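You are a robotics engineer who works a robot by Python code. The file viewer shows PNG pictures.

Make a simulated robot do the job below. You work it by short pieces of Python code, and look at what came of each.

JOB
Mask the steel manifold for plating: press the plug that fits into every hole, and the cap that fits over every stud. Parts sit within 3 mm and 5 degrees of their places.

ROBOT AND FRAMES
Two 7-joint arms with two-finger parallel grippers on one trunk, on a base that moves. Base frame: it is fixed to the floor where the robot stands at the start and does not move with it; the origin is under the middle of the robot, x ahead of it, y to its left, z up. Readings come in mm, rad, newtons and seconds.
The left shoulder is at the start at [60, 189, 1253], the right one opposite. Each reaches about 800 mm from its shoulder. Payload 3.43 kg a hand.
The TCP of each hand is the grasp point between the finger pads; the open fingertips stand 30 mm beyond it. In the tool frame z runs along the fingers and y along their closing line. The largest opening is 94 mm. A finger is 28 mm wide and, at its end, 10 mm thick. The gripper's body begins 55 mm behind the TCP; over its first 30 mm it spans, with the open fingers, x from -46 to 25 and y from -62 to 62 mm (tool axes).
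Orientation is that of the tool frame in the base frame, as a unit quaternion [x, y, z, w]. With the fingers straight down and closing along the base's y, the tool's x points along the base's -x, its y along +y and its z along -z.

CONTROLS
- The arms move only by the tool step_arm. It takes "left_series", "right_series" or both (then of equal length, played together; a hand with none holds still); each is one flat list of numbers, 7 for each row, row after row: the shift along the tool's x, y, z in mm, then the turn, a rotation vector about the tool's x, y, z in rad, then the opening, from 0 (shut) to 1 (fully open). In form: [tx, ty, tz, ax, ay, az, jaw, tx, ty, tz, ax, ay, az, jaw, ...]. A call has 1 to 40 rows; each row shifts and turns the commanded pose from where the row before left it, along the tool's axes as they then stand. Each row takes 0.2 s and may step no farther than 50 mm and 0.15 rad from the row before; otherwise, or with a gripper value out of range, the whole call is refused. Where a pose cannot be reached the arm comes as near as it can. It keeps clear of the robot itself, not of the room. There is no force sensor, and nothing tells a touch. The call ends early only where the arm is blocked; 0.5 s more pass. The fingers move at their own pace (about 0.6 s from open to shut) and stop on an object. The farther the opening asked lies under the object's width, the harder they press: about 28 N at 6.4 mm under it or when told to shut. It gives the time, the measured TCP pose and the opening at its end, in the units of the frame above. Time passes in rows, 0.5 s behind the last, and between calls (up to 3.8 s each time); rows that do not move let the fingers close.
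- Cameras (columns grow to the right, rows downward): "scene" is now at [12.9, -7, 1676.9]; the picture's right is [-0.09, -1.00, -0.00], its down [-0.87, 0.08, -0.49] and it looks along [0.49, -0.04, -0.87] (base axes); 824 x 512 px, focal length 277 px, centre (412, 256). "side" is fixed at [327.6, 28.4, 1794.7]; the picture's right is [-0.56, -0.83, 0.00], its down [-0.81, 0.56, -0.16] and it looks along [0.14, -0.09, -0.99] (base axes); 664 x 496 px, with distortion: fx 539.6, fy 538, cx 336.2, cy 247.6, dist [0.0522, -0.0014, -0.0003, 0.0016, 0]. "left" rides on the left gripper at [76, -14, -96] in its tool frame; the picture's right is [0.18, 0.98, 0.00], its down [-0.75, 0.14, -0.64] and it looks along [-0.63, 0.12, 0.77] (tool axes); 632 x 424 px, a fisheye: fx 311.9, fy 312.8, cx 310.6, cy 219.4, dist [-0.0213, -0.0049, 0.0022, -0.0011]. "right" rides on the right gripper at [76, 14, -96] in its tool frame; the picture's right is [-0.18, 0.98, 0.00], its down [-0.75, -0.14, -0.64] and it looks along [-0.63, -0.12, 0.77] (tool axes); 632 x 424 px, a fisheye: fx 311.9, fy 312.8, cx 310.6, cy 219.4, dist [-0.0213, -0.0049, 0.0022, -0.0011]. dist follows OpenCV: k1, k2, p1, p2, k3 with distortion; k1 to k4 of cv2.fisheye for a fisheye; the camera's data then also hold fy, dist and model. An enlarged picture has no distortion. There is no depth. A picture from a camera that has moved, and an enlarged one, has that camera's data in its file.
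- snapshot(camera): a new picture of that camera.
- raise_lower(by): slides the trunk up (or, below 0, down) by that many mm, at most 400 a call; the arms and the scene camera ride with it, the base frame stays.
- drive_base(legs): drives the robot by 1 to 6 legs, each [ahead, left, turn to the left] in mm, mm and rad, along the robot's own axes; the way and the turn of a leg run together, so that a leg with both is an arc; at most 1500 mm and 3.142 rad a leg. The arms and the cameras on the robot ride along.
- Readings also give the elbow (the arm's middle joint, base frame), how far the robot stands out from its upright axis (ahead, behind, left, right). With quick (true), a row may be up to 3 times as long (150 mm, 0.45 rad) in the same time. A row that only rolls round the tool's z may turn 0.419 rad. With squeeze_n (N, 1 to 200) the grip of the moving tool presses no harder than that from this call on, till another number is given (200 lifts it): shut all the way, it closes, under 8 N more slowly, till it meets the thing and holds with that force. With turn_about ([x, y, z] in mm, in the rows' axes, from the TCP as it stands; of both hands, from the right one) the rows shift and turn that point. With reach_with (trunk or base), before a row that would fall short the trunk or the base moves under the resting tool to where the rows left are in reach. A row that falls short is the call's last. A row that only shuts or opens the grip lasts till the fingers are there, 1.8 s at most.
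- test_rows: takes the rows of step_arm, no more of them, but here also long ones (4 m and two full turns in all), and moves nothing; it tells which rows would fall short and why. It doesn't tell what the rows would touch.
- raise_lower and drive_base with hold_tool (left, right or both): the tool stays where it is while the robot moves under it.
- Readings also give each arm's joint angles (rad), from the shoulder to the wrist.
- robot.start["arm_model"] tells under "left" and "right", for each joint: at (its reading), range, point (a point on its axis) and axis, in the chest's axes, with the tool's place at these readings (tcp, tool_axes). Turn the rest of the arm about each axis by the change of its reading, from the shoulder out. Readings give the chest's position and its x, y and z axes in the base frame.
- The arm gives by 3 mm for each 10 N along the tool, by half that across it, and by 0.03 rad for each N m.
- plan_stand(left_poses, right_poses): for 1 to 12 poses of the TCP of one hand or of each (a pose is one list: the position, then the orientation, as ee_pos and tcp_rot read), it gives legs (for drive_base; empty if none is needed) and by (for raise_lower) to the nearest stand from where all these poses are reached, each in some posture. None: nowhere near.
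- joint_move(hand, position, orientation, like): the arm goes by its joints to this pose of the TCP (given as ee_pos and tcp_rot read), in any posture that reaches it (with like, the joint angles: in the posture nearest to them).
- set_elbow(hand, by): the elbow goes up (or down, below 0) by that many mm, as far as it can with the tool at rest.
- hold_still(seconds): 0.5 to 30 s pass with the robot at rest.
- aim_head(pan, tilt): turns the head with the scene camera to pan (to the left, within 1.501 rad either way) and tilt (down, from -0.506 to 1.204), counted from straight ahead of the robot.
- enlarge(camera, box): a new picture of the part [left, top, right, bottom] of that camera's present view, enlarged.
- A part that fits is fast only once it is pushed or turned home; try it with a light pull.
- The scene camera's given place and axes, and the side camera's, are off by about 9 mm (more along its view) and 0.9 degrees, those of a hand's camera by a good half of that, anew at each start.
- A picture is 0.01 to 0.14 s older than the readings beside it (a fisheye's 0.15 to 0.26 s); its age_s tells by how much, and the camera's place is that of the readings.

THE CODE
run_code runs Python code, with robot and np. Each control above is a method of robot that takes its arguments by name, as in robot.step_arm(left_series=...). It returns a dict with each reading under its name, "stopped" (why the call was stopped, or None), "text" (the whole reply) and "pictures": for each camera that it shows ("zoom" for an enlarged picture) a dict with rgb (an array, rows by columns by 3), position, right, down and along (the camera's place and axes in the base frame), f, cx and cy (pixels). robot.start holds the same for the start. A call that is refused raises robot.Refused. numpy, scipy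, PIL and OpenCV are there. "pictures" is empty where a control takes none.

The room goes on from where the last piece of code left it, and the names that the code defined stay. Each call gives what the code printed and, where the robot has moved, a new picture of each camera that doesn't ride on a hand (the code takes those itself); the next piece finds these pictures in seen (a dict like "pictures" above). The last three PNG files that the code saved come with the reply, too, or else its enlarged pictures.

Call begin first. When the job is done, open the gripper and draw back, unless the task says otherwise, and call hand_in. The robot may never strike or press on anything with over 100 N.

Request:
begin()

```text
The code runs in /workdir/runs/start0.
time_s: 0.0
left_ee_pos: [341.5, 79.4, 1125.8]
left_tcp_rot: [0.0, 1.0, 0.0, 0.0]
left_gripper_width: 94.0
left_joint angles: [-0.37, 0.127, 0.332, 2.096, 0.0, 0.586, 0.37]
left_elbow: [172.6, 144.8, 1538.5]
right_ee_pos: [291.5, -196.2, 1154.2]
right_tcp_rot: [-0.001, 1.0, 0.0, 0.0]
right_gripper_width: 94.1
right_joint angles: [0.024, -0.113, 0.297, 2.34, 0.0, 0.62, -0.024]
right_elbow: [106.6, -189.7, 1561.7]
trunk travel left (down, up): [-825.0, 165.0]
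robot x, y, heading: [2.6, -3.2, 0.0]
stands out: [393.0, 250.0, 273.0, 258.0]
chest position: [0.5, 0.2, 1252.3]
chest axes: [[1.0, 0.0, -0.0007], [0.0, 1.0, 0.0003], [0.0007, -0.0003, 1.0]]
head pan, tilt: [-0.091, 1.061]
at 0 s; pictures: scene, side
```

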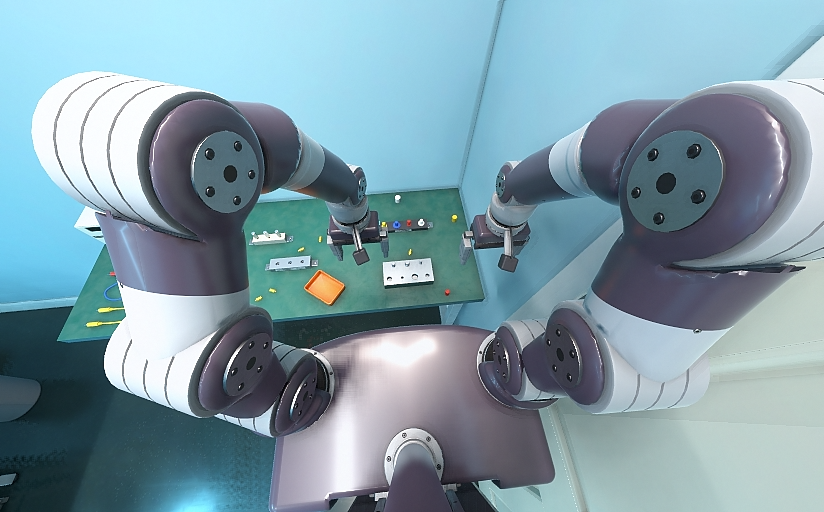

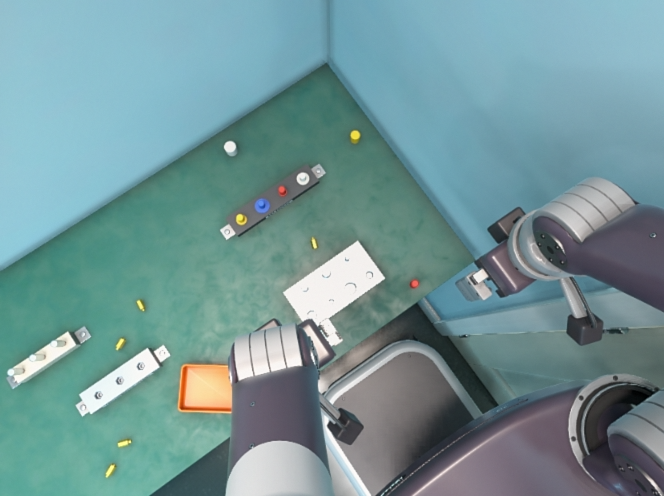

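```python
import numpy as np, cv2
from PIL import Image
print(robot.start.keys())
print(robot.start['arm_model'])
def save(p,name):
    Image.fromarray(p['rgb']).save(name)
r=robot.enlarge(camera='side',box=[200,110,440,350]); save(r['pictures']['zoom'],'a.png'); z1=r['pictures']['zoom']
print({k:v for k,v in z1.items() if k!='rgb'}, z1['rgb'].shape)
r=robot.enlarge(camera='scene',box=[360,180,490,310]); save(r['pictures']['zoom'],'b.png'); z2=r['pictures']['zoom']
r=robot.enlarge(camera='side',box=[0,270,230,496]); save(r['pictures']['zoom'],'c.png')
print(r['text'])
```

```text
dict_keys(['stopped', 'text', 'time_s', 'left_ee_pos', 'left_tcp_rot', 'left_gripper_width', 'left_joint angles', 'left_elbow', 'right_ee_pos', 'right_tcp_rot', 'right_gripper_width', 'right_joint angles', 'right_elbow', 'trunk travel left (down, up)', 'robot x, y, heading', 'stands out', 'chest position', 'chest axes', 'head pan, tilt', 'pictures', 'arm_model'])
{'left': {'at': [-0.36984, 0.12828, 0.33109, 2.09579, -0.00017, 0.58643, 0.37001], 'range': [[-2.25147, 2.25147], [-0.31416, 2.70526], [-0.45379, 1.65806], [0.03491, 2.56563], [-2.86234, 2.86234], [-2.00713, 0.95993], [-3.00197, 3.00197]], 'point': [[59.1, 189.2, -99.6], [59.1, 189.2, 0.4], [77.9, 181.9, 157.9], [172.4, 145.3, 284.9], [244.0, 117.5, 232.0], [339.0, 80.6, 78.9], [339.1, 80.6, 8.9]], 'axis': [[-0.0007, 0.0003, 1.0], [0.3615, 0.9324, 0.0], [0.3615, 0.9324, 0.0], [0.3615, 0.9324, 0.0], [-0.5166, 0.2003, 0.8325], [0.3616, 0.9323, 0.0], [-0.0007, 0.0002, 1.0]], 'slides': [False, False, False, False, False, False, False], 'tcp': [339.2, 80.6, -126.1], 'tool_axes': [[-1.0, 0.0, -0.0007], [0.0, 1.0, -0.0002], [0.0007, -0.0002, -1.0]]}, 'right': {'at': [0.02409, -0.11397, 0.29583, 2.33979, -0.00017, 0.61977, -0.02409], 'range':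 [[-2.25147, 2.25147], [-0.31416, 2.70526], [-0.45379, 1.65806], [0.03491, 2.56563], [-2.86234, 2.86234], [-2.00713, 0.95993], [-3.00197, 3.00197]], 'point': [[59.1, -188.5, -99.5], [59.1, -188.5, 0.5], [40.9, -188.0, 158.2], [103.6, -189.4, 308.1], [182.1, -191.4, 257.9], [289.1, -194.0, 108.3], [289.1, -194.0, 38.3]], 'axis': [[0.0007, -0.0003, -1.0], [0.0241, 0.9997, -0.0003], [0.0241, 0.9997, -0.0003], [0.0241, 0.9997, -0.0003], [0.5814, -0.0142, -0.8135], [0.024, 0.9997, -0.0003], [0.0008, -0.0004, -1.0]], 'slides': [False, False, False, False, False, False, False], 'tcp': [289.3, -194.0, -96.7], 'tool_axes': [[-1.0, 0.0, -0.0008], [0.0, 1.0, -0.0004], [0.0008, -0.0004, -1.0]]}}
{'position': array([ 327.6,   28.4, 1794.7]), 'right': array([-0.5643, -0.8256,  0.    ]), 'down': array([-0.8144,  0.5566, -0.1642]), 'along': array([ 0.1355, -0.0926, -0.9864]), 'f': 1119.2, 'cx': 365.5, 'cy': 285.2, 'age_s': 0.018} (498, 664, 3)
2.22 times; it has an f, cx and cy of its own
at 0 s; pictures: a.png, b.png, c.png
```

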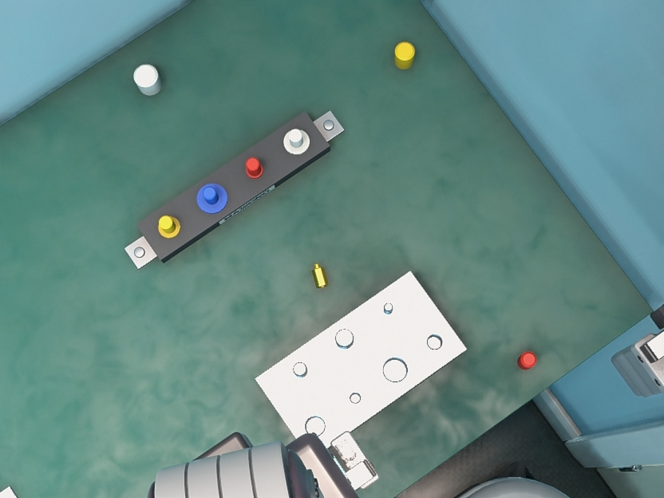

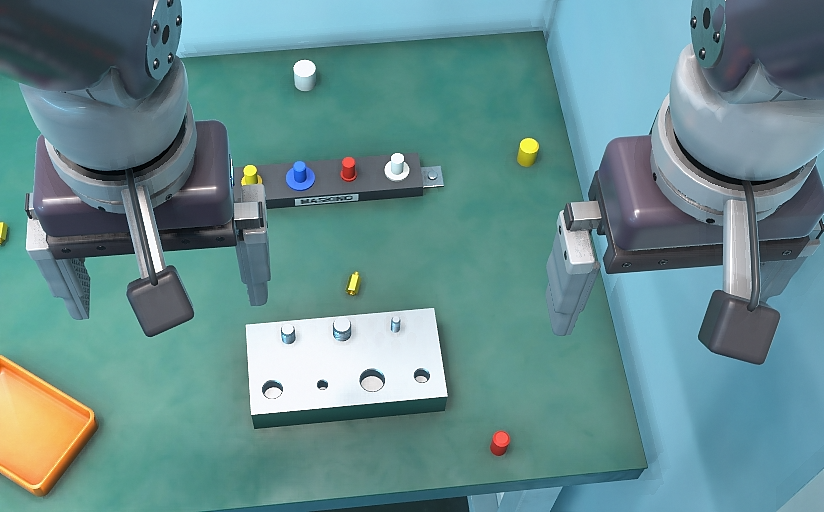

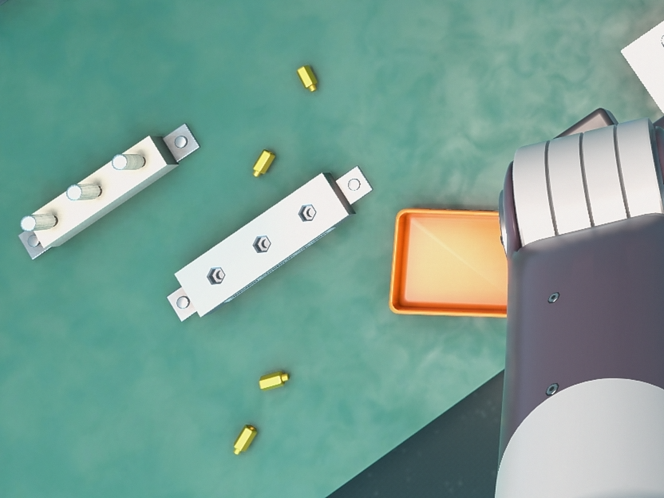

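```python
from scipy.spatial.transform import Rotation as Rot
def ray(p,u,v):
    fx=p['f']; fy=p.get('fy',fx)
    K=np.array([[fx,0,p['cx']],[0,fy,p['cy']],[0,0,1.]])
    pt=np.array([[[u,v]]],float)
    m=p.get('model')
    if p.get('dist') is None: x,y=(u-p['cx'])/fx,(v-p['cy'])/fy
    elif len(p['dist'])==4: x,y=cv2.fisheye.undistortPoints(pt,K,np.array(p['dist'],float))[0,0]
    else: x,y=cv2.undistortPoints(pt,K,np.array(p['dist'],float))[0,0]
    d=x*np.array(p['right'])+y*np.array(p['down'])+np.array(p['along'])
    return np.array(p['position'],float),d/np.linalg.norm(d)
def tri(rays):
    A=np.zeros((3,3));b=np.zeros(3)
    for o,d in rays:
        M=np.eye(3)-np.outer(d,d);A+=M;b+=M@o
    x=np.linalg.solve(A,b)
    return x,[round(float(np.linalg.norm(np.cross(x-o,d))),2) for o,d in rays]
def onz(p,u,v,z):
    o,d=ray(p,u,v);return o+d*(z-o[2])/d[2]
np.set_printoptions(precision=2,suppress=True)
for n,a,b in [('whitecap',(146,76),(304,68)),('yelcap',(404,51),(528,146)),('redcap',(528,359),(501,438)),('whiteplug',(296,136),(397,158)),('big hole',(395,370),(372,380)),('corner',(411,271),(434,309)),('corner',(256,378),(247,324))]:
    print(n,tri([ray(z1,*a),ray(z2,*b)]))
l=robot.snapshot(camera='left')['pictures']['left'];r_=robot.snapshot(camera='right')['pictures']['right']
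save(l,'a.png');save(r_,'b.png')
print({k:v for k,v in l.items() if k!='rgb'})
print({k:v for k,v in r_.items() if k!='rgb'})
```

```text
whitecap (array([708.07, -10.62, 883.08]), [5.9, 5.9])
yelcap (array([ 605.47, -208.37,  872.44]), [6.53, 6.53])
redcap (array([ 327.52, -141.59,  865.17]), [6.06, 6.06])
whiteplug (array([589.43, -85.91, 891.2 ]), [6.04, 6.04])
big hole (array([382.05, -43.82, 876.82]), [5.88, 5.88])
corner (array([ 442.49, -101.79,  876.38]), [5.85, 5.85])
corner (array([440.73,  54.15, 880.07]), [5.67, 5.67])
{'position': array([ 263.8,   65.4, 1221.6]), 'right': array([-0.18,  0.98,  0.  ]), 'down': array([0.75, 0.14, 0.64]), 'along': array([ 0.63,  0.12, -0.77]), 'f': 311.9, 'cx': 310.6, 'cy': 219.4, 'fy': 312.8, 'dist': array([-0.02, -0.  ,  0.  , -0.  ]), 'model': 'fisheye', 'age_s': 0.229}
{'position': array([ 213.9, -179.9, 1250.5]), 'right': array([ 0.18,  0.98, -0.  ]), 'down': array([ 0.75, -0.14,  0.64]), 'along': array([ 0.63, -0.12, -0.77]), 'f': 311.9, 'cx': 310.6, 'cy': 219.4, 'fy': 312.8, 'dist': array([-0.02, -0.  ,  0.  , -0.  ]), 'model': 'fisheye', 'age_s': 0.186}
at 0 s; pictures: a.png, b.png
```

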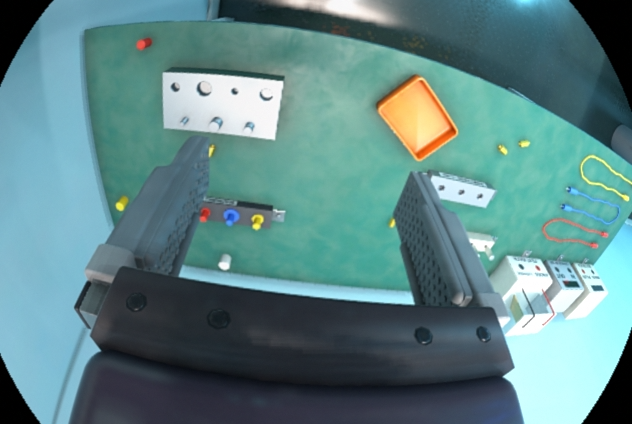

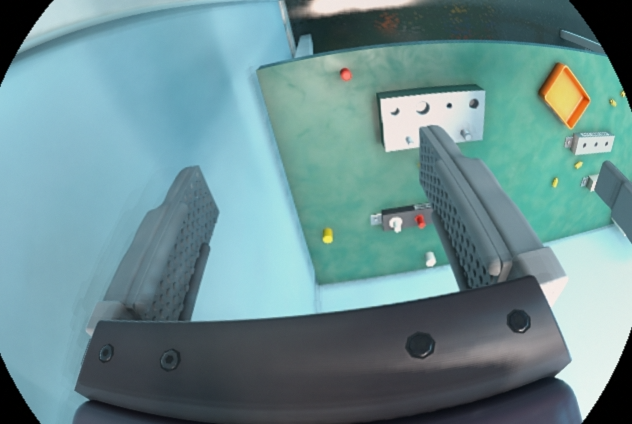

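```python
np.set_printoptions(precision=4,suppress=True)
s=robot.snapshot(camera='left'); print(s.keys(), s['text'])
print({k:v for k,v in s['pictures']['left'].items() if k!='rgb'})
S=robot.start['pictures']
print({k:v for k,v in S['side'].items() if k!='rgb'})
np.set_printoptions(precision=2,suppress=True)
for uv in [(328,63),(474,259),(400,318),(0,270),(150,495)]:
    print(uv,onz(S['side'],*uv,850))
for uv in [(545,31),(647,468),(200,511)]:
    print(uv,onz(z2,*uv,850))
print('base front',onz(S['side'],405,342,300),onz(S['side'],405,342,100), 'chest front', onz(S['side'],470,420,1250),onz(S['side'],470,420,1150))
print(robot.start['text'])
print(robot.plan_stand(left_poses=[[708,-10,890,0,1,0,0],[605,-208,890,0,1,0,0],[327,-141,890,0,1,0,0],[380,40,960,0,1,0,0]]))
print(robot.plan_stand(right_poses=[[708,-10,890,0,1,0,0],[605,-208,890,0,1,0,0],[327,-141,890,0,1,0,0],[380,40,960,0,1,0,0]]))
```

```text
dict_keys(['stopped', 'text', 'taken', 'pictures']) taken
{'position': array([ 263.8,   65.4, 1221.6]), 'right': array([-0.1839,  0.9829,  0.0008]), 'down': array([0.7534, 0.1404, 0.6424]), 'along': array([ 0.6313,  0.1188, -0.7663]), 'f': 311.9, 'cx': 310.6, 'cy': 219.4, 'fy': 312.8, 'dist': array([-0.0213, -0.0049,  0.0022, -0.0011]), 'model': 'fisheye', 'age_s': 0.229}
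{'position': array([ 327.6,   28.4, 1794.7]), 'right': array([-0.5643, -0.8256,  0.    ]), 'down': array([-0.8144,  0.5566, -0.1642]), 'along': array([ 0.1355, -0.0926, -0.9864]), 'f': 539.6, 'cx': 336.2, 'cy': 247.6, 'fy': 538.0, 'dist': array([ 0.0522, -0.0014, -0.0003,  0.0016,  0.    ]), 'model': 'radial', 'age_s': 0.018}
(328, 63) [ 755.89 -245.5   850.  ]
(474, 259) [ 303.6  -249.05  850.  ]
(400, 318) [292.51 -81.54 850.  ]
(0, 270) [753.71 443.39 850.  ]
(150, 495) [290.76 420.77 850.  ]
(545, 31) [ 763.86 -261.81  850.  ]
(647, 468) [ 297.81 -262.69  850.  ]
(200, 511) [294.78  93.99 850.  ]
base front [ 211.68 -119.01  300.  ] [ 196.17 -138.73  100.  ] chest front [ 190.33  -33.74 1250.  ] [ 165.13  -45.15 1150.  ]
time_s: 0.0
left_ee_pos: [341.5, 79.4, 1125.8]
left_tcp_rot: [0.0, 1.0, 0.0, 0.0]
left_gripper_width: 94.0
left_joint angles: [-0.37, 0.127, 0.332, 2.096, 0.0, 0.586, 0.37]
left_elbow: [172.6, 144.8, 1538.5]
right_ee_pos: [291.5, -196.2, 1154.2]
right_tcp_rot: [-0.001, 1.0, 0.0, 0.0]
right_gripper_width: 94.1
right_joint angles: [0.024, -0.113, 0.297, 2.34, 0.0, 0.62, -0.024]
right_elbow: [106.6, -189.7, 1561.7]
trunk travel left (down, up): [-825.0, 165.0]
robot x, y, heading: [2.6, -3.2, 0.0]
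stands out: [393.0, 250.0, 273.0, 258.0]
chest position: [0.5, 0.2, 1252.3]
chest axes: [[1.0, 0.0, -0.0007], [0.0, 1.0, 0.0003], [0.0007, -0.0003, 1.0]]
head pan, tilt: [-0.091, 1.061]
{'stopped': None, 'text': 'legs: [[75.0, 150.0, 0.0], [0.0, 0.0, -1.047]]\nby: -100.0', 'legs': [[75.0, 150.0, 0.0], [0.0, 0.0, -1.047]], 'by': -100.0, 'pictures': {}}
{'stopped': None, 'text': 'legs: [[300.0, 300.0, 0.0]]\nby: 100.0', 'legs': [[300.0, 300.0, 0.0]], 'by': 100.0, 'pictures': {}}
at 0 s; pictures: scene, side
```

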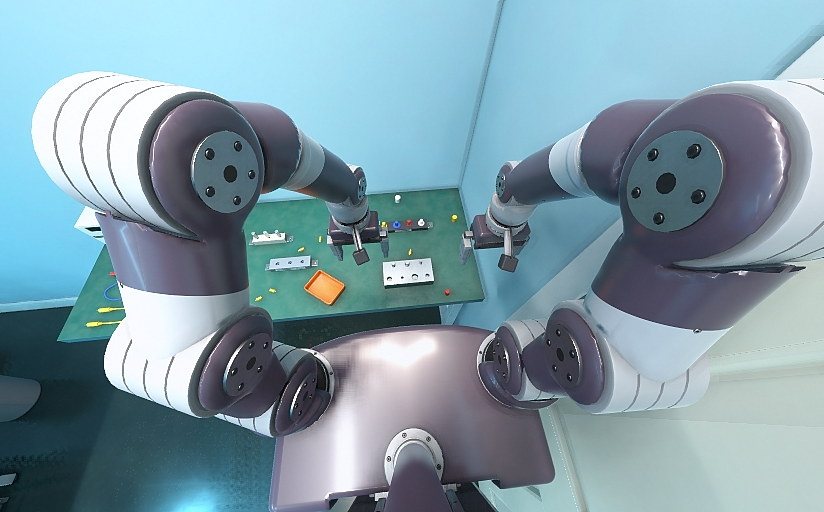

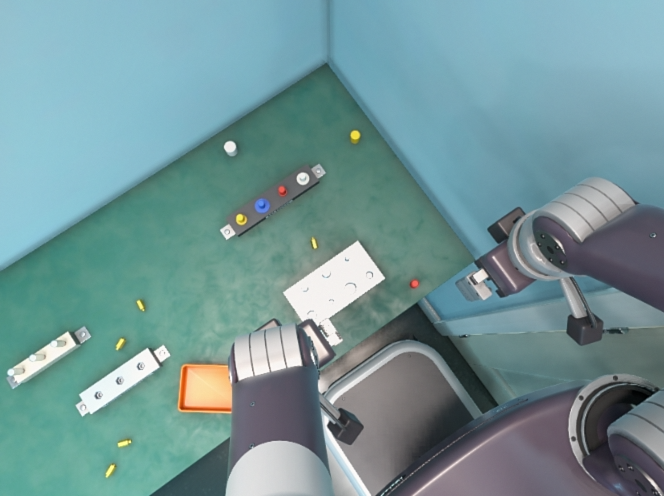

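```python
za=robot.enlarge(camera='side',box=[250,0,410,120])['pictures']['zoom']; save(za,'a.png')
zb=robot.enlarge(camera='scene',box=[360,80,560,220])['pictures']['zoom']; save(zb,'b.png')
zc=robot.enlarge(camera='side',box=[300,230,620,470])['pictures']['zoom']; save(zc,'c.png')
```

```text
at 0 s; pictures: a.png, b.png, c.png
```

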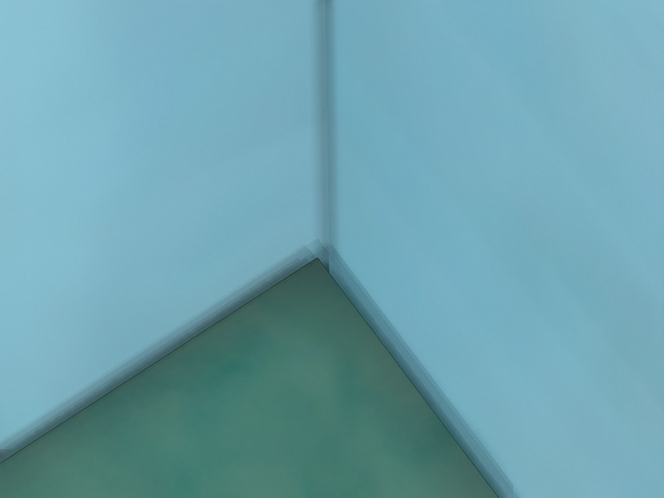

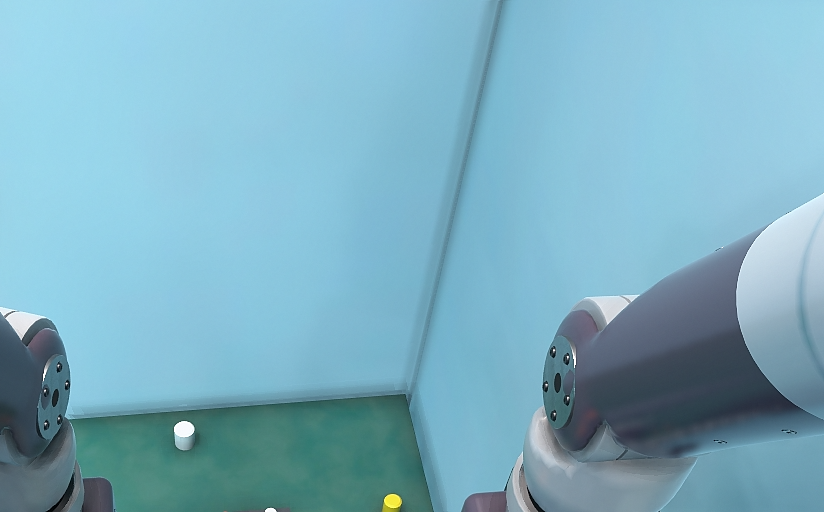

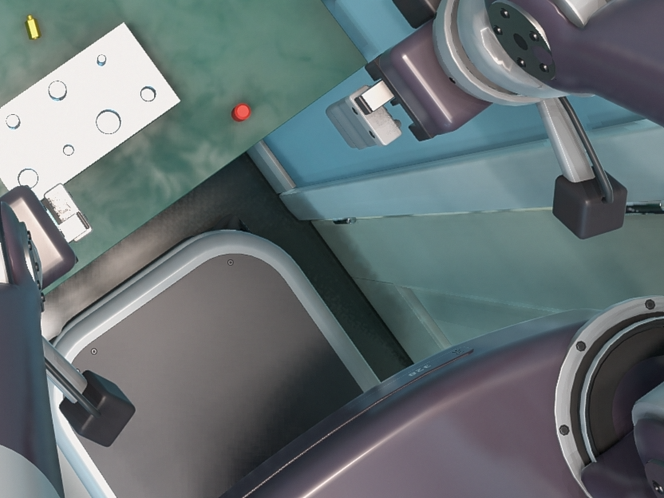

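```python
def hline(p,u,v):
    o,d=ray(p,u,v); return o[:2],d[:2]/np.linalg.norm(d[:2])
def inter(a,b):
    t=np.linalg.solve(np.c_[a[1],-b[1]],b[0]-a[0]); return a[0]+t[0]*a[1]
for ua in [(325,20),(327,230)]:
  for ub in [(497,10),(412,385)]:
    print(inter(hline(za,*ua),hline(zb,*ub)))
print('floor/wall', onz(zc,412,366,0), onz(zc,247,152,0), onz(zc,300,210,0))
print('base', [onz(zc,*uv,z) for uv in [(375,380),(225,232),(60,335)] for z in (200,300)])
st=robot.hold_still(seconds=0.5); print(st['text'])
s=robot.snapshot(camera='right');print({k:v for k,v in s['pictures']['right'].items() if k!='rgb'})
```

```text
[ 810.52 -284.71]
[ 796.77 -275.79]
[ 816.6  -286.82]
[ 802.56 -277.78]
floor/wall [-141.   -273.96    0.  ] [ 269.64 -256.16    0.  ] [ 148.47 -271.88    0.  ]
base [array([ -75. , -187.3,  200. ]), array([ -49.75, -173.77,  300.  ]), array([ 203.02, -133.98,  200.  ]), array([ 210.84, -123.79,  300.  ]), array([217.54, 134.81, 200.  ]), array([224.44, 128.13, 300.  ])]
time_s: 0.5
left_ee_pos: [341.4, 79.2, 1126.2]
left_tcp_rot: [0.0, 1.0, 0.0, -0.001]
left_gripper_width: 94.0
left_joint angles: [-0.37, 0.127, 0.33, 2.096, 0.0, 0.588, 0.372]
left_elbow: [172.5, 145.5, 1538.2]
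right_ee_pos: [291.3, -196.5, 1154.6]
right_tcp_rot: [-0.001, 1.0, 0.0, 0.0]
right_gripper_width: 94.1
right_joint angles: [0.026, -0.115, 0.295, 2.34, 0.0, 0.621, -0.026]
right_elbow: [103.9, -187.8, 1558.8]
trunk travel left (down, up): [-825.0, 165.0]
robot x, y, heading: [2.6, -3.2, 0.0]
stands out: [393.0, 250.0, 273.0, 258.0]
chest position: [0.5, 0.2, 1252.3]
chest axes: [[1.0, 0.0, -0.0007], [0.0, 1.0, 0.0003], [0.0007, -0.0003, 1.0]]
head pan, tilt: [-0.091, 1.061]
{'position': array([ 213.8, -180.2, 1250.9]), 'right': array([ 0.18,  0.98, -0.  ]), 'down': array([ 0.75, -0.14,  0.64]), 'along': array([ 0.63, -0.12, -0.77]), 'f': 311.9, 'cx': 310.6, 'cy': 219.4, 'fy': 312.8, 'dist': array([-0.02, -0.  ,  0.  , -0.  ]), 'model': 'fisheye', 'age_s': 0.195}
at 1 s; pictures: scene, side
```

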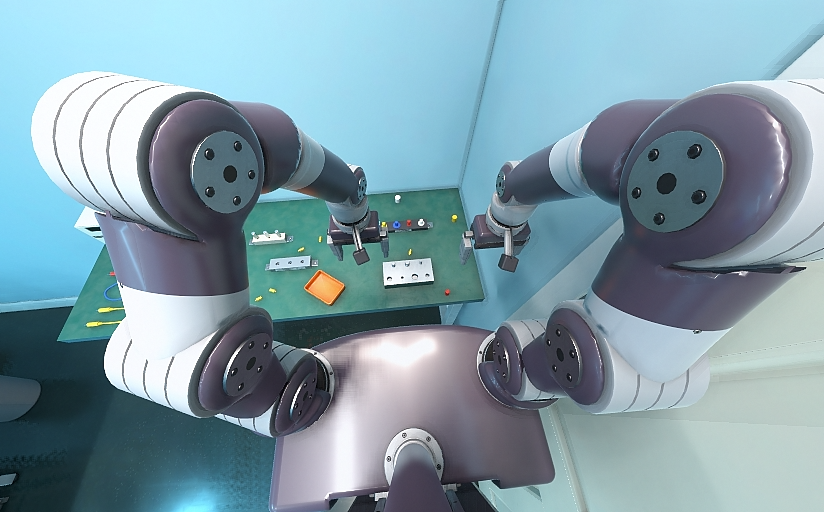

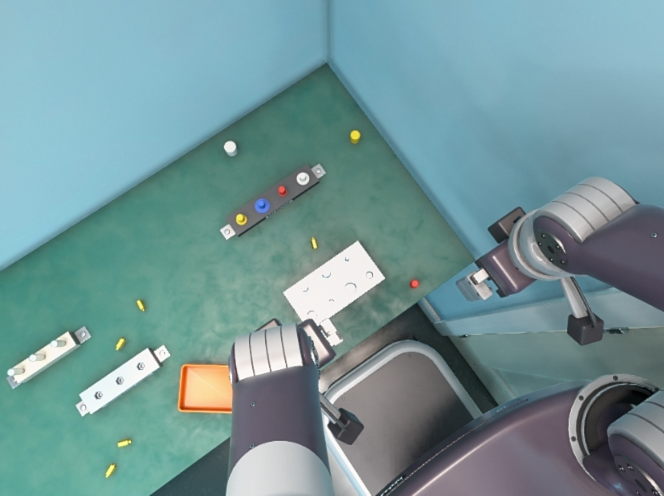

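```python
st=robot.drive_base(legs=[[0,150,0]]); print(st['text'])
for h in ['left','right']:
    p=robot.snapshot(camera=h)['pictures'][h]; save(p,h+'.png')
    R=Rot.from_quat(st[h+'_tcp_rot']).as_matrix()
    print(h,R.T@(p['position']-np.array(st[h+'_ee_pos'])), st[h+'_tcp_rot'])
```

```text
time_s: 2.4
left_ee_pos: [340.7, 235.7, 1124.2]
left_tcp_rot: [-0.002, 1.0, 0.0, -0.001]
left_gripper_width: 94.0
left_joint angles: [-0.37, 0.129, 0.332, 2.096, 0.0, 0.586, 0.37]
left_elbow: [172.4, 297.4, 1537.9]
right_ee_pos: [291.3, -40.1, 1154.5]
right_tcp_rot: [-0.001, 1.0, -0.001, -0.001]
right_gripper_width: 94.1
right_joint angles: [0.024, -0.113, 0.297, 2.339, 0.0, 0.62, -0.024]
right_elbow: [107.3, -35.1, 1561.3]
trunk travel left (down, up): [-825.0, 165.0]
robot x, y, heading: [1.1, 153.0, 0.002]
stands out: [393.0, 251.0, 275.0, 265.0]
chest position: [0.2, 153.4, 1253.2]
chest axes: [[1.0, 0.0039, -0.0007], [-0.0039, 1.0, -0.0009], [0.0007, 0.0009, 1.0]]
head pan, tilt: [-0.091, 1.061]
left [ 77.66 -14.39 -98.64] [-0.002, 1.0, 0.0, -0.001]
right [ 76.66  15.66 -95.98] [-0.001, 1.0, -0.001, -0.001]
at 2 s; pictures: scene, side, left.png, right.png
```

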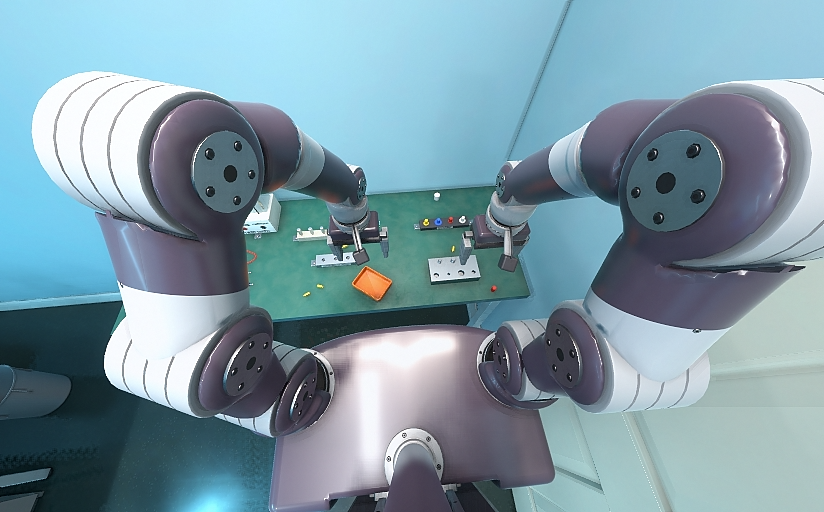

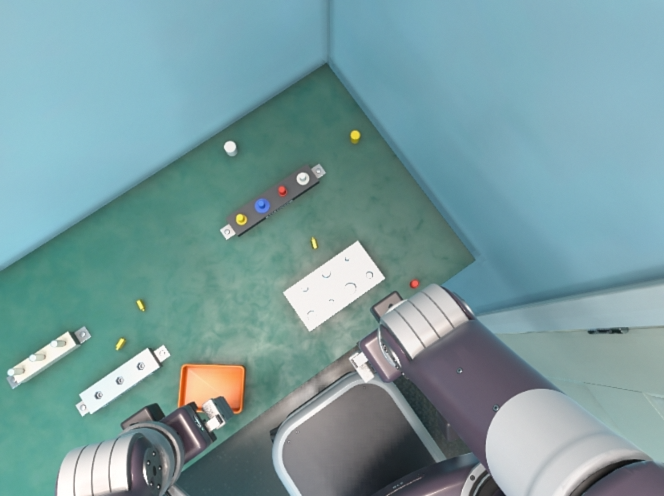

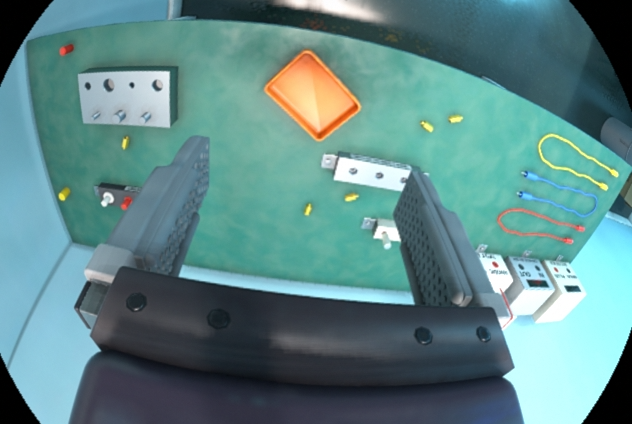

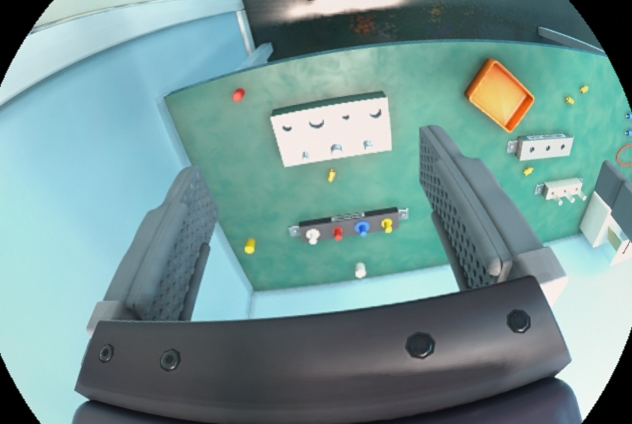

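```python
def mount(hand):
    s=1 if hand=='right' else -1
    az=np.radians(10.6)*s; t=np.radians(40)
    right=np.array([-np.sin(az),np.cos(az),0]); h=np.array([np.cos(az),np.sin(az),0])
    along=-np.sin(t)*h+np.array([0,0,np.cos(t)]); down=np.cross(along,right)
    return np.c_[right,down,along],np.array([76,14.2*s,-96.])
print(mount('right'),mount('left'))
def camR(p):
    M=np.c_[p['right'],p['down'],p['along']]; U,_,Vt=np.linalg.svd(M); return U@Vt
def pose_of(p,hand):
    Rm,tm=mount(hand); R=camR(p)@Rm.T
    return np.array(p['position'])-R@tm,R
def snap(hand='right'):
    return robot.snapshot(camera=hand)['pictures'][hand]
def pose(hand='right'):
    return pose_of(snap(hand),hand)
R0=np.diag([-1.,1,-1])
def Rz(a): return Rot.from_euler('z',a,degrees=True).as_matrix()
def Ry(a): return Rot.from_euler('y',a,degrees=True).as_matrix()
def Rx(a): return Rot.from_euler('x',a,degrees=True).as_matrix()
JAW={'right':1.0,'left':1.0}
def rows_to(p0,Ra,p1,Rb,jaw,step=25,astep=0.1):
    rv=Rot.from_matrix(Ra.T@Rb).as_rotvec()
    n=int(max(1,np.ceil(np.linalg.norm(p1-p0)/step),np.ceil(np.linalg.norm(rv)/astep)))
    rows=[];R=Ra.copy()
    for i in range(n):
        rows.append(list(R.T@(p1-p0)/n)+list(rv/n)+[jaw]); R=R@Rot.from_rotvec(rv/n).as_matrix()
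    return rows
LAST={}
def play(rows,hand='right',**kw):
    global LAST
    for i in range(0,len(rows),40):
        r=robot.step_arm(**{hand+'_series':[float(x) for row in rows[i:i+40] for x in row]},**kw)
        LAST=r
        if r['stopped']: print('STOPPED',r['stopped']); break
    return r
def goto(p1,Rb=R0,hand='right',jaw=None,step=25,astep=0.1,test=True,verbose=True):
    if jaw is not None: JAW[hand]=jaw
    p0,Ra=pose(hand); p1=np.array(p1,float)
    rows=rows_to(p0,Ra,p1,Rb,JAW[hand],step,astep)
    r=play(rows,hand)
    p,R=pose(hand)
    if verbose: print(hand,'at',p,'err',p-p1,'rot err deg',np.degrees(Rot.from_matrix(R@Rb.T).as_rotvec()),'read',r[hand+'_ee_pos'],'w',r[hand+'_gripper_width'])
    return r
def test(p1,Rb=R0,hand='right'):
    p0,Ra=pose(hand); rows=rows_to(p0,Ra,np.array(p1,float),Rb,JAW[hand],45,0.14)
    return robot.test_rows(**{hand+'_series':[float(x) for row in rows for x in row]})['text']
print(pose('right'),pose('left'))
for t in [(400,-25,1020),(380,-25,910),(327,-141,885),(585,38,905),(589,-86,905),(605,-208,885),(708,-10,890)]:
    print(t,test(t))
```

```text
(array([[-0.18, -0.75, -0.63],
       [ 0.98, -0.14, -0.12],
       [ 0.  , -0.64,  0.77]]), array([ 76. ,  14.2, -96. ])) (array([[ 0.18, -0.75, -0.63],
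       [ 0.98,  0.14,  0.12],
       [ 0.  , -0.64,  0.77]]), array([ 76. , -14.2, -96. ]))
(array([ 290.73,  -38.35, 1154.51]), array([[-1.  , -0.01, -0.  ],
       [-0.01,  1.  , -0.  ],
       [ 0.  , -0.  , -1.  ]])) (array([ 339.1 ,  235.32, 1126.86]), array([[-1., -0., -0.],
       [-0.,  1., -0.],
       [ 0., -0., -1.]]))
(400, -25, 1020) every row is in reach
(380, -25, 910) every row is in reach
(327, -141, 885) every row is in reach
(585, 38, 905) every row is in reach
(589, -86, 905) every row is in reach
(605, -208, 885) right hand would fall short: row 10 (row 10: joint 6 at its end (1 is at the shoulder); short by 12.0 mm and 0.0 rad; no clear posture reaches the last pose from here; it does with the base 100.0 mm ahead and 0.0 to the left; it does with the tool turned by [0.0, -0.262, 0.0] rad about the base axes; with reach_with the robot looks for a place from which the rows are in reach)
(708, -10, 890) right hand would fall short: row 9, 10, 11 (row 9: joint 6 at its end (1 is at the shoulder); short by 12.0 mm and 0.0 rad; no clear posture reaches the last pose from here; it does with the base 200.0 mm ahead and 0.0 to the left; with reach_with the robot looks for a place from which the rows are in reach)
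at 2 s; pictures: scene, side
```

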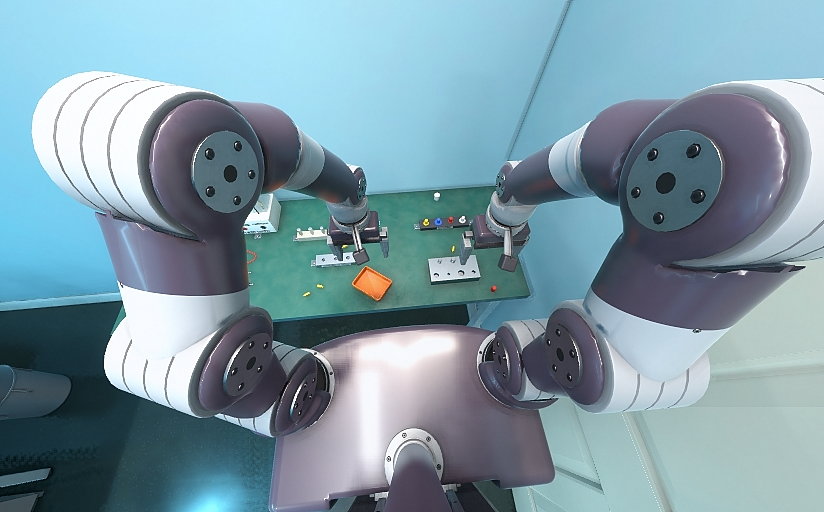

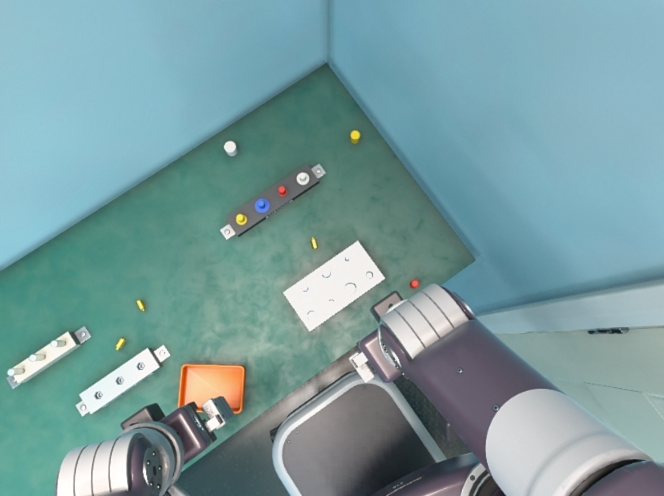

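```python
goto((400,-25,990))
p=snap(); save(p,'a.png')
z=robot.enlarge(camera='right',box=[160,20,480,235]); print(z['text']); z=z['pictures']['zoom']; save(z,'b.png')
np.set_printoptions(precision=4,suppress=True)
print({k:v for k,v in z.items() if k!='rgb'},z['rgb'].shape)
print({k:v for k,v in p.items() if k!='rgb'})
np.set_printoptions(precision=2,suppress=True)
```

```text
right at [399.22 -27.11 989.48] err [-0.78 -2.11 -0.52] rot err deg [-0.01 -0.06 -0.29] read [400.2, -27.4, 989.5] w 94.1
1.47 times; it has an f, cx and cy of its own
{'position': array([ 323.2,  -12.5, 1085.4]), 'right': array([ 0.189,  0.982, -0.   ]), 'down': array([ 0.7516, -0.1446,  0.6435]), 'along': array([ 0.632 , -0.1216, -0.7654]), 'f': 458.3, 'cx': 292.0, 'cy': 502.5, 'age_s': 0.188} (632, 632, 3)
{'position': array([ 323.2,  -12.5, 1085.4]), 'right': array([ 0.189,  0.982, -0.   ]), 'down': array([ 0.7516, -0.1446,  0.6435]), 'along': array([ 0.632 , -0.1216, -0.7654]), 'f': 311.9, 'cx': 310.6, 'cy': 219.4, 'fy': 312.8, 'dist': array([-0.0213, -0.0049,  0.0022, -0.0011]), 'model': 'fisheye', 'age_s': 0.188}
at 5 s; pictures: scene, side, a.png, b.png
```

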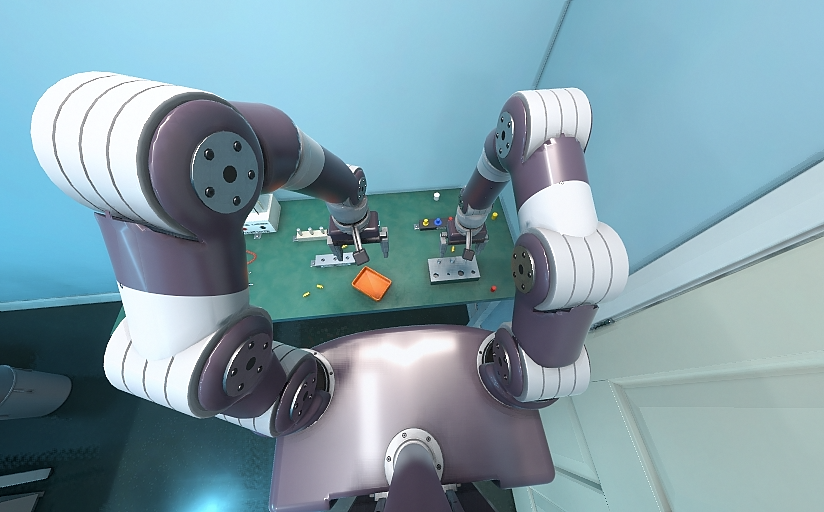

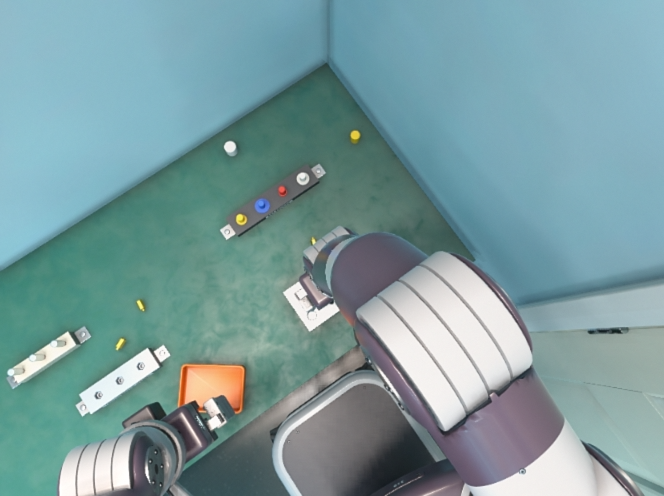

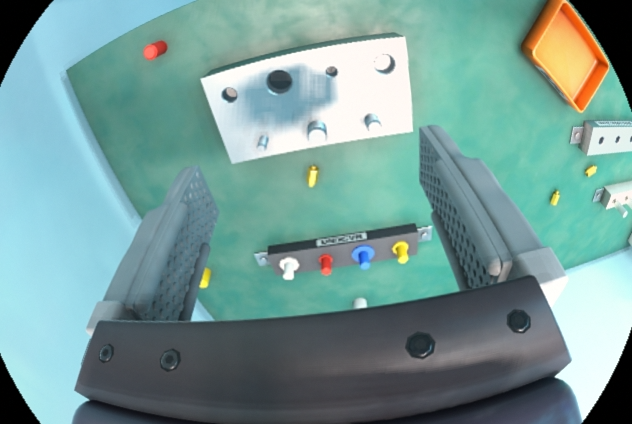

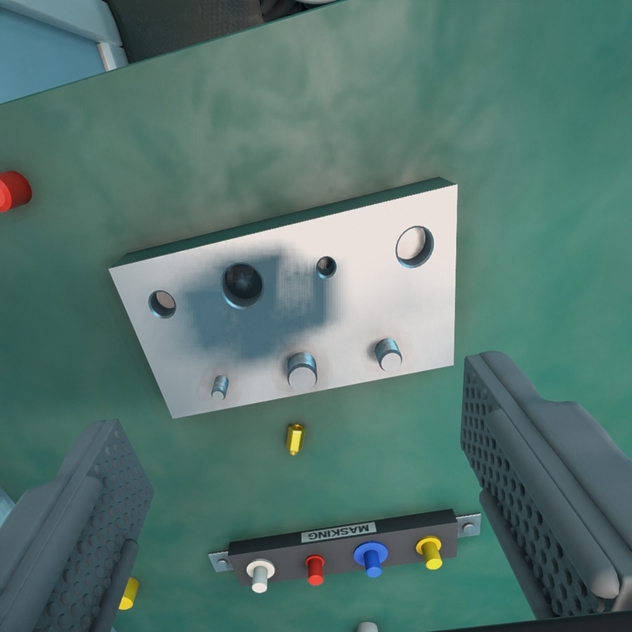

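```python
def proj(p,X):
    X=np.atleast_2d(np.array(X,float)); Xc=(X-np.array(p['position']))@camR(p)
    if p.get('dist') is None:
        return np.c_[p['f']*Xc[:,0]/Xc[:,2]+p['cx'],p['f']*Xc[:,1]/Xc[:,2]+p['cy']]
    K=np.array([[p['f'],0,p['cx']],[0,p['fy'],p['cy']],[0,0,1.]])
    if len(p['dist'])==4: return cv2.fisheye.projectPoints(Xc[None],np.zeros(3),np.zeros(3),K,np.array(p['dist'],float))[0][0]
    return cv2.projectPoints(Xc,np.zeros(3),np.zeros(3),K,np.array(p['dist'],float))[0][:,0]
def zoom_pts(X,cam='right',margin=8,minsize=40,p=None):
    if p is None: p=snap(cam)
    uv=proj(p,X); lo=uv.min(0)-margin; hi=uv.max(0)+margin
    c=(lo+hi)/2; h=np.maximum((hi-lo)/2,minsize/2); H,W=p['rgb'].shape[:2]
    box=[int(max(0,c[0]-h[0])),int(max(0,c[1]-h[1])),int(min(W,c[0]+h[0])),int(min(H,c[1]+h[1]))]
    return robot.enlarge(camera=cam,box=box)['pictures']['zoom']
def zoom_at(X,r=20,cam='right',p=None):
    X=np.array(X,float)
    return zoom_pts([X+r*np.array(d) for d in [(1,0,0),(-1,0,0),(0,1,0),(0,-1,0),(0,0,1),(0,0,-1)]],cam,0,30,p)
zz=878
corn=np.array([onz(z,*uv,zz) for uv in [(108,268),(457,184),(454,366),(173,418)]]);print(corn)
holes=np.array([onz(z,*uv,zz) for uv in [(162,304),(243,285),(326,266),(415,246)]]);print(holes)
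zm=zoom_pts(corn);save(zm,'a.png');print(zm['f'],zm['rgb'].shape)
zr=zoom_pts([(585,-100,870),(585,55,870),(585,-100,900),(585,55,900)]);save(zr,'b.png');print(zr['f'])
zh=zoom_at(holes[0]);save(zh,'c.png');print(zh['f'])
```

```text
[[355.7  -96.22 878.  ]
 [353.6   44.36 878.  ]
 [426.12  45.7  878.  ]
 [427.45 -94.59 878.  ]]
[[373.43 -79.54 878.  ]
 [372.61 -43.1  878.  ]
 [371.99  -7.61 878.  ]
 [371.49  28.57 878.  ]]
696.8 (632, 632, 3)
1112.1
2357.6
at 5 s; pictures: a.png, b.png, c.png
```

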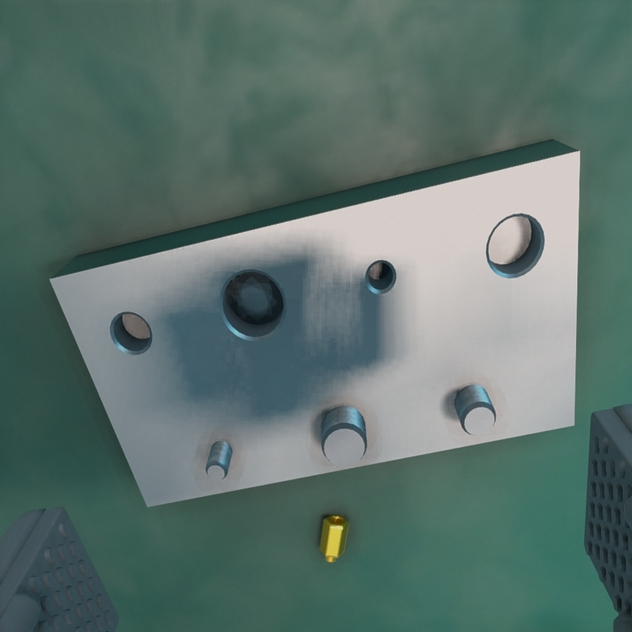

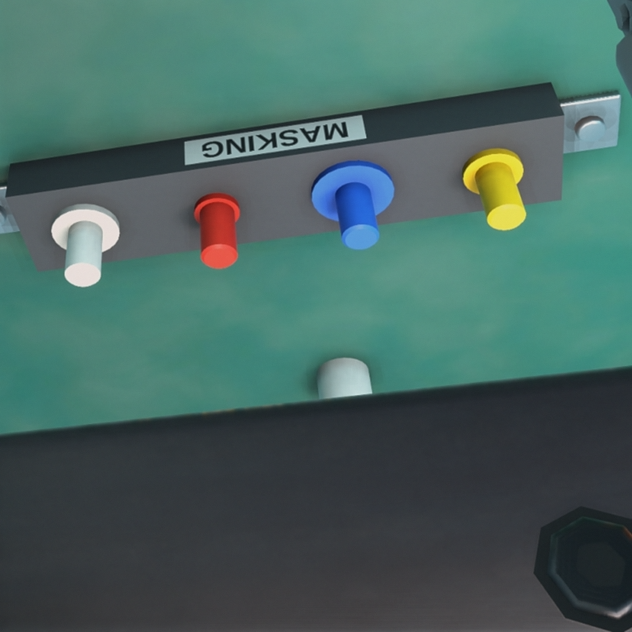

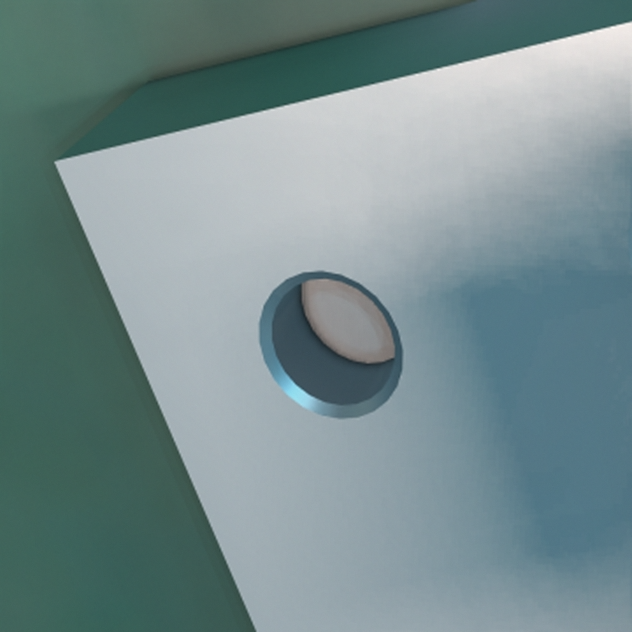

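```python
CAL=[]
def calshot():
    p=snap(); zm=zoom_pts(corn,margin=14,p=p); CAL.append(dict(z=zm,p=p,read=dict(LAST)))
calshot()
for pos,R in [((400,-25,955),R0),((420,-25,1040),R0),((400,-25,975),Rz(45)@R0),((400,-25,985),Rz(90)@R0),((400,-25,975),Rz(-45)@R0),((400,-25,985),Rz(-90)@R0)]:
    t=test(pos,R)
    if 'every row' not in t: print(pos,t); continue
    goto(pos,R); calshot()
def sheet(ims,name,cols=3,size=420):
    rows=(len(ims)+cols-1)//cols; S_=np.zeros((rows*size,cols*size,3),np.uint8)
    for i,im in enumerate(ims):
        s=size/max(im.shape[:2]); t=cv2.resize(im,None,fx=s,fy=s,interpolation=cv2.INTER_AREA)
        S_[i//cols*size:i//cols*size+t.shape[0],i%cols*size:i%cols*size+t.shape[1]]=t[:size,:size]
    Image.fromarray(S_).save(name)
sheet([c['z']['rgb'] for c in CAL],'a.png',4,380)
```

```text
right at [399.71 -24.73 956.82] err [-0.29  0.27  1.82] rot err deg [-0.05  0.14  0.19] read [400.1, -25.2, 956.0] w 94.1
right at [ 418.37  -23.56 1041.56] err [-1.63  1.44  1.56] rot err deg [-0.01  0.11  0.2 ] read [420.8, -24.8, 1040.7] w 94.1
right at [402.31 -25.84 972.77] err [ 2.31 -0.84 -2.23] rot err deg [ 0.2  -0.29 -0.06] read [404.4, -25.8, 972.5] w 94.1
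right at [400.5  -25.9  985.43] err [ 0.5  -0.9   0.43] rot err deg [-0.03  0.13 -0.24] read [400.5, -25.7, 985.6] w 94.1
right at [399.97 -26.38 975.57] err [-0.03 -1.38  0.57] rot err deg [ 0.09  0.03 -0.34] read [402.0, -26.0, 975.9] w 94.1
right at [400.47 -22.67 984.61] err [ 0.47  2.33 -0.39] rot err deg [0.3  0.01 0.29] read [401.2, -24.2, 986.0] w 94.1
at 19 s; pictures: scene, side, a.png
```

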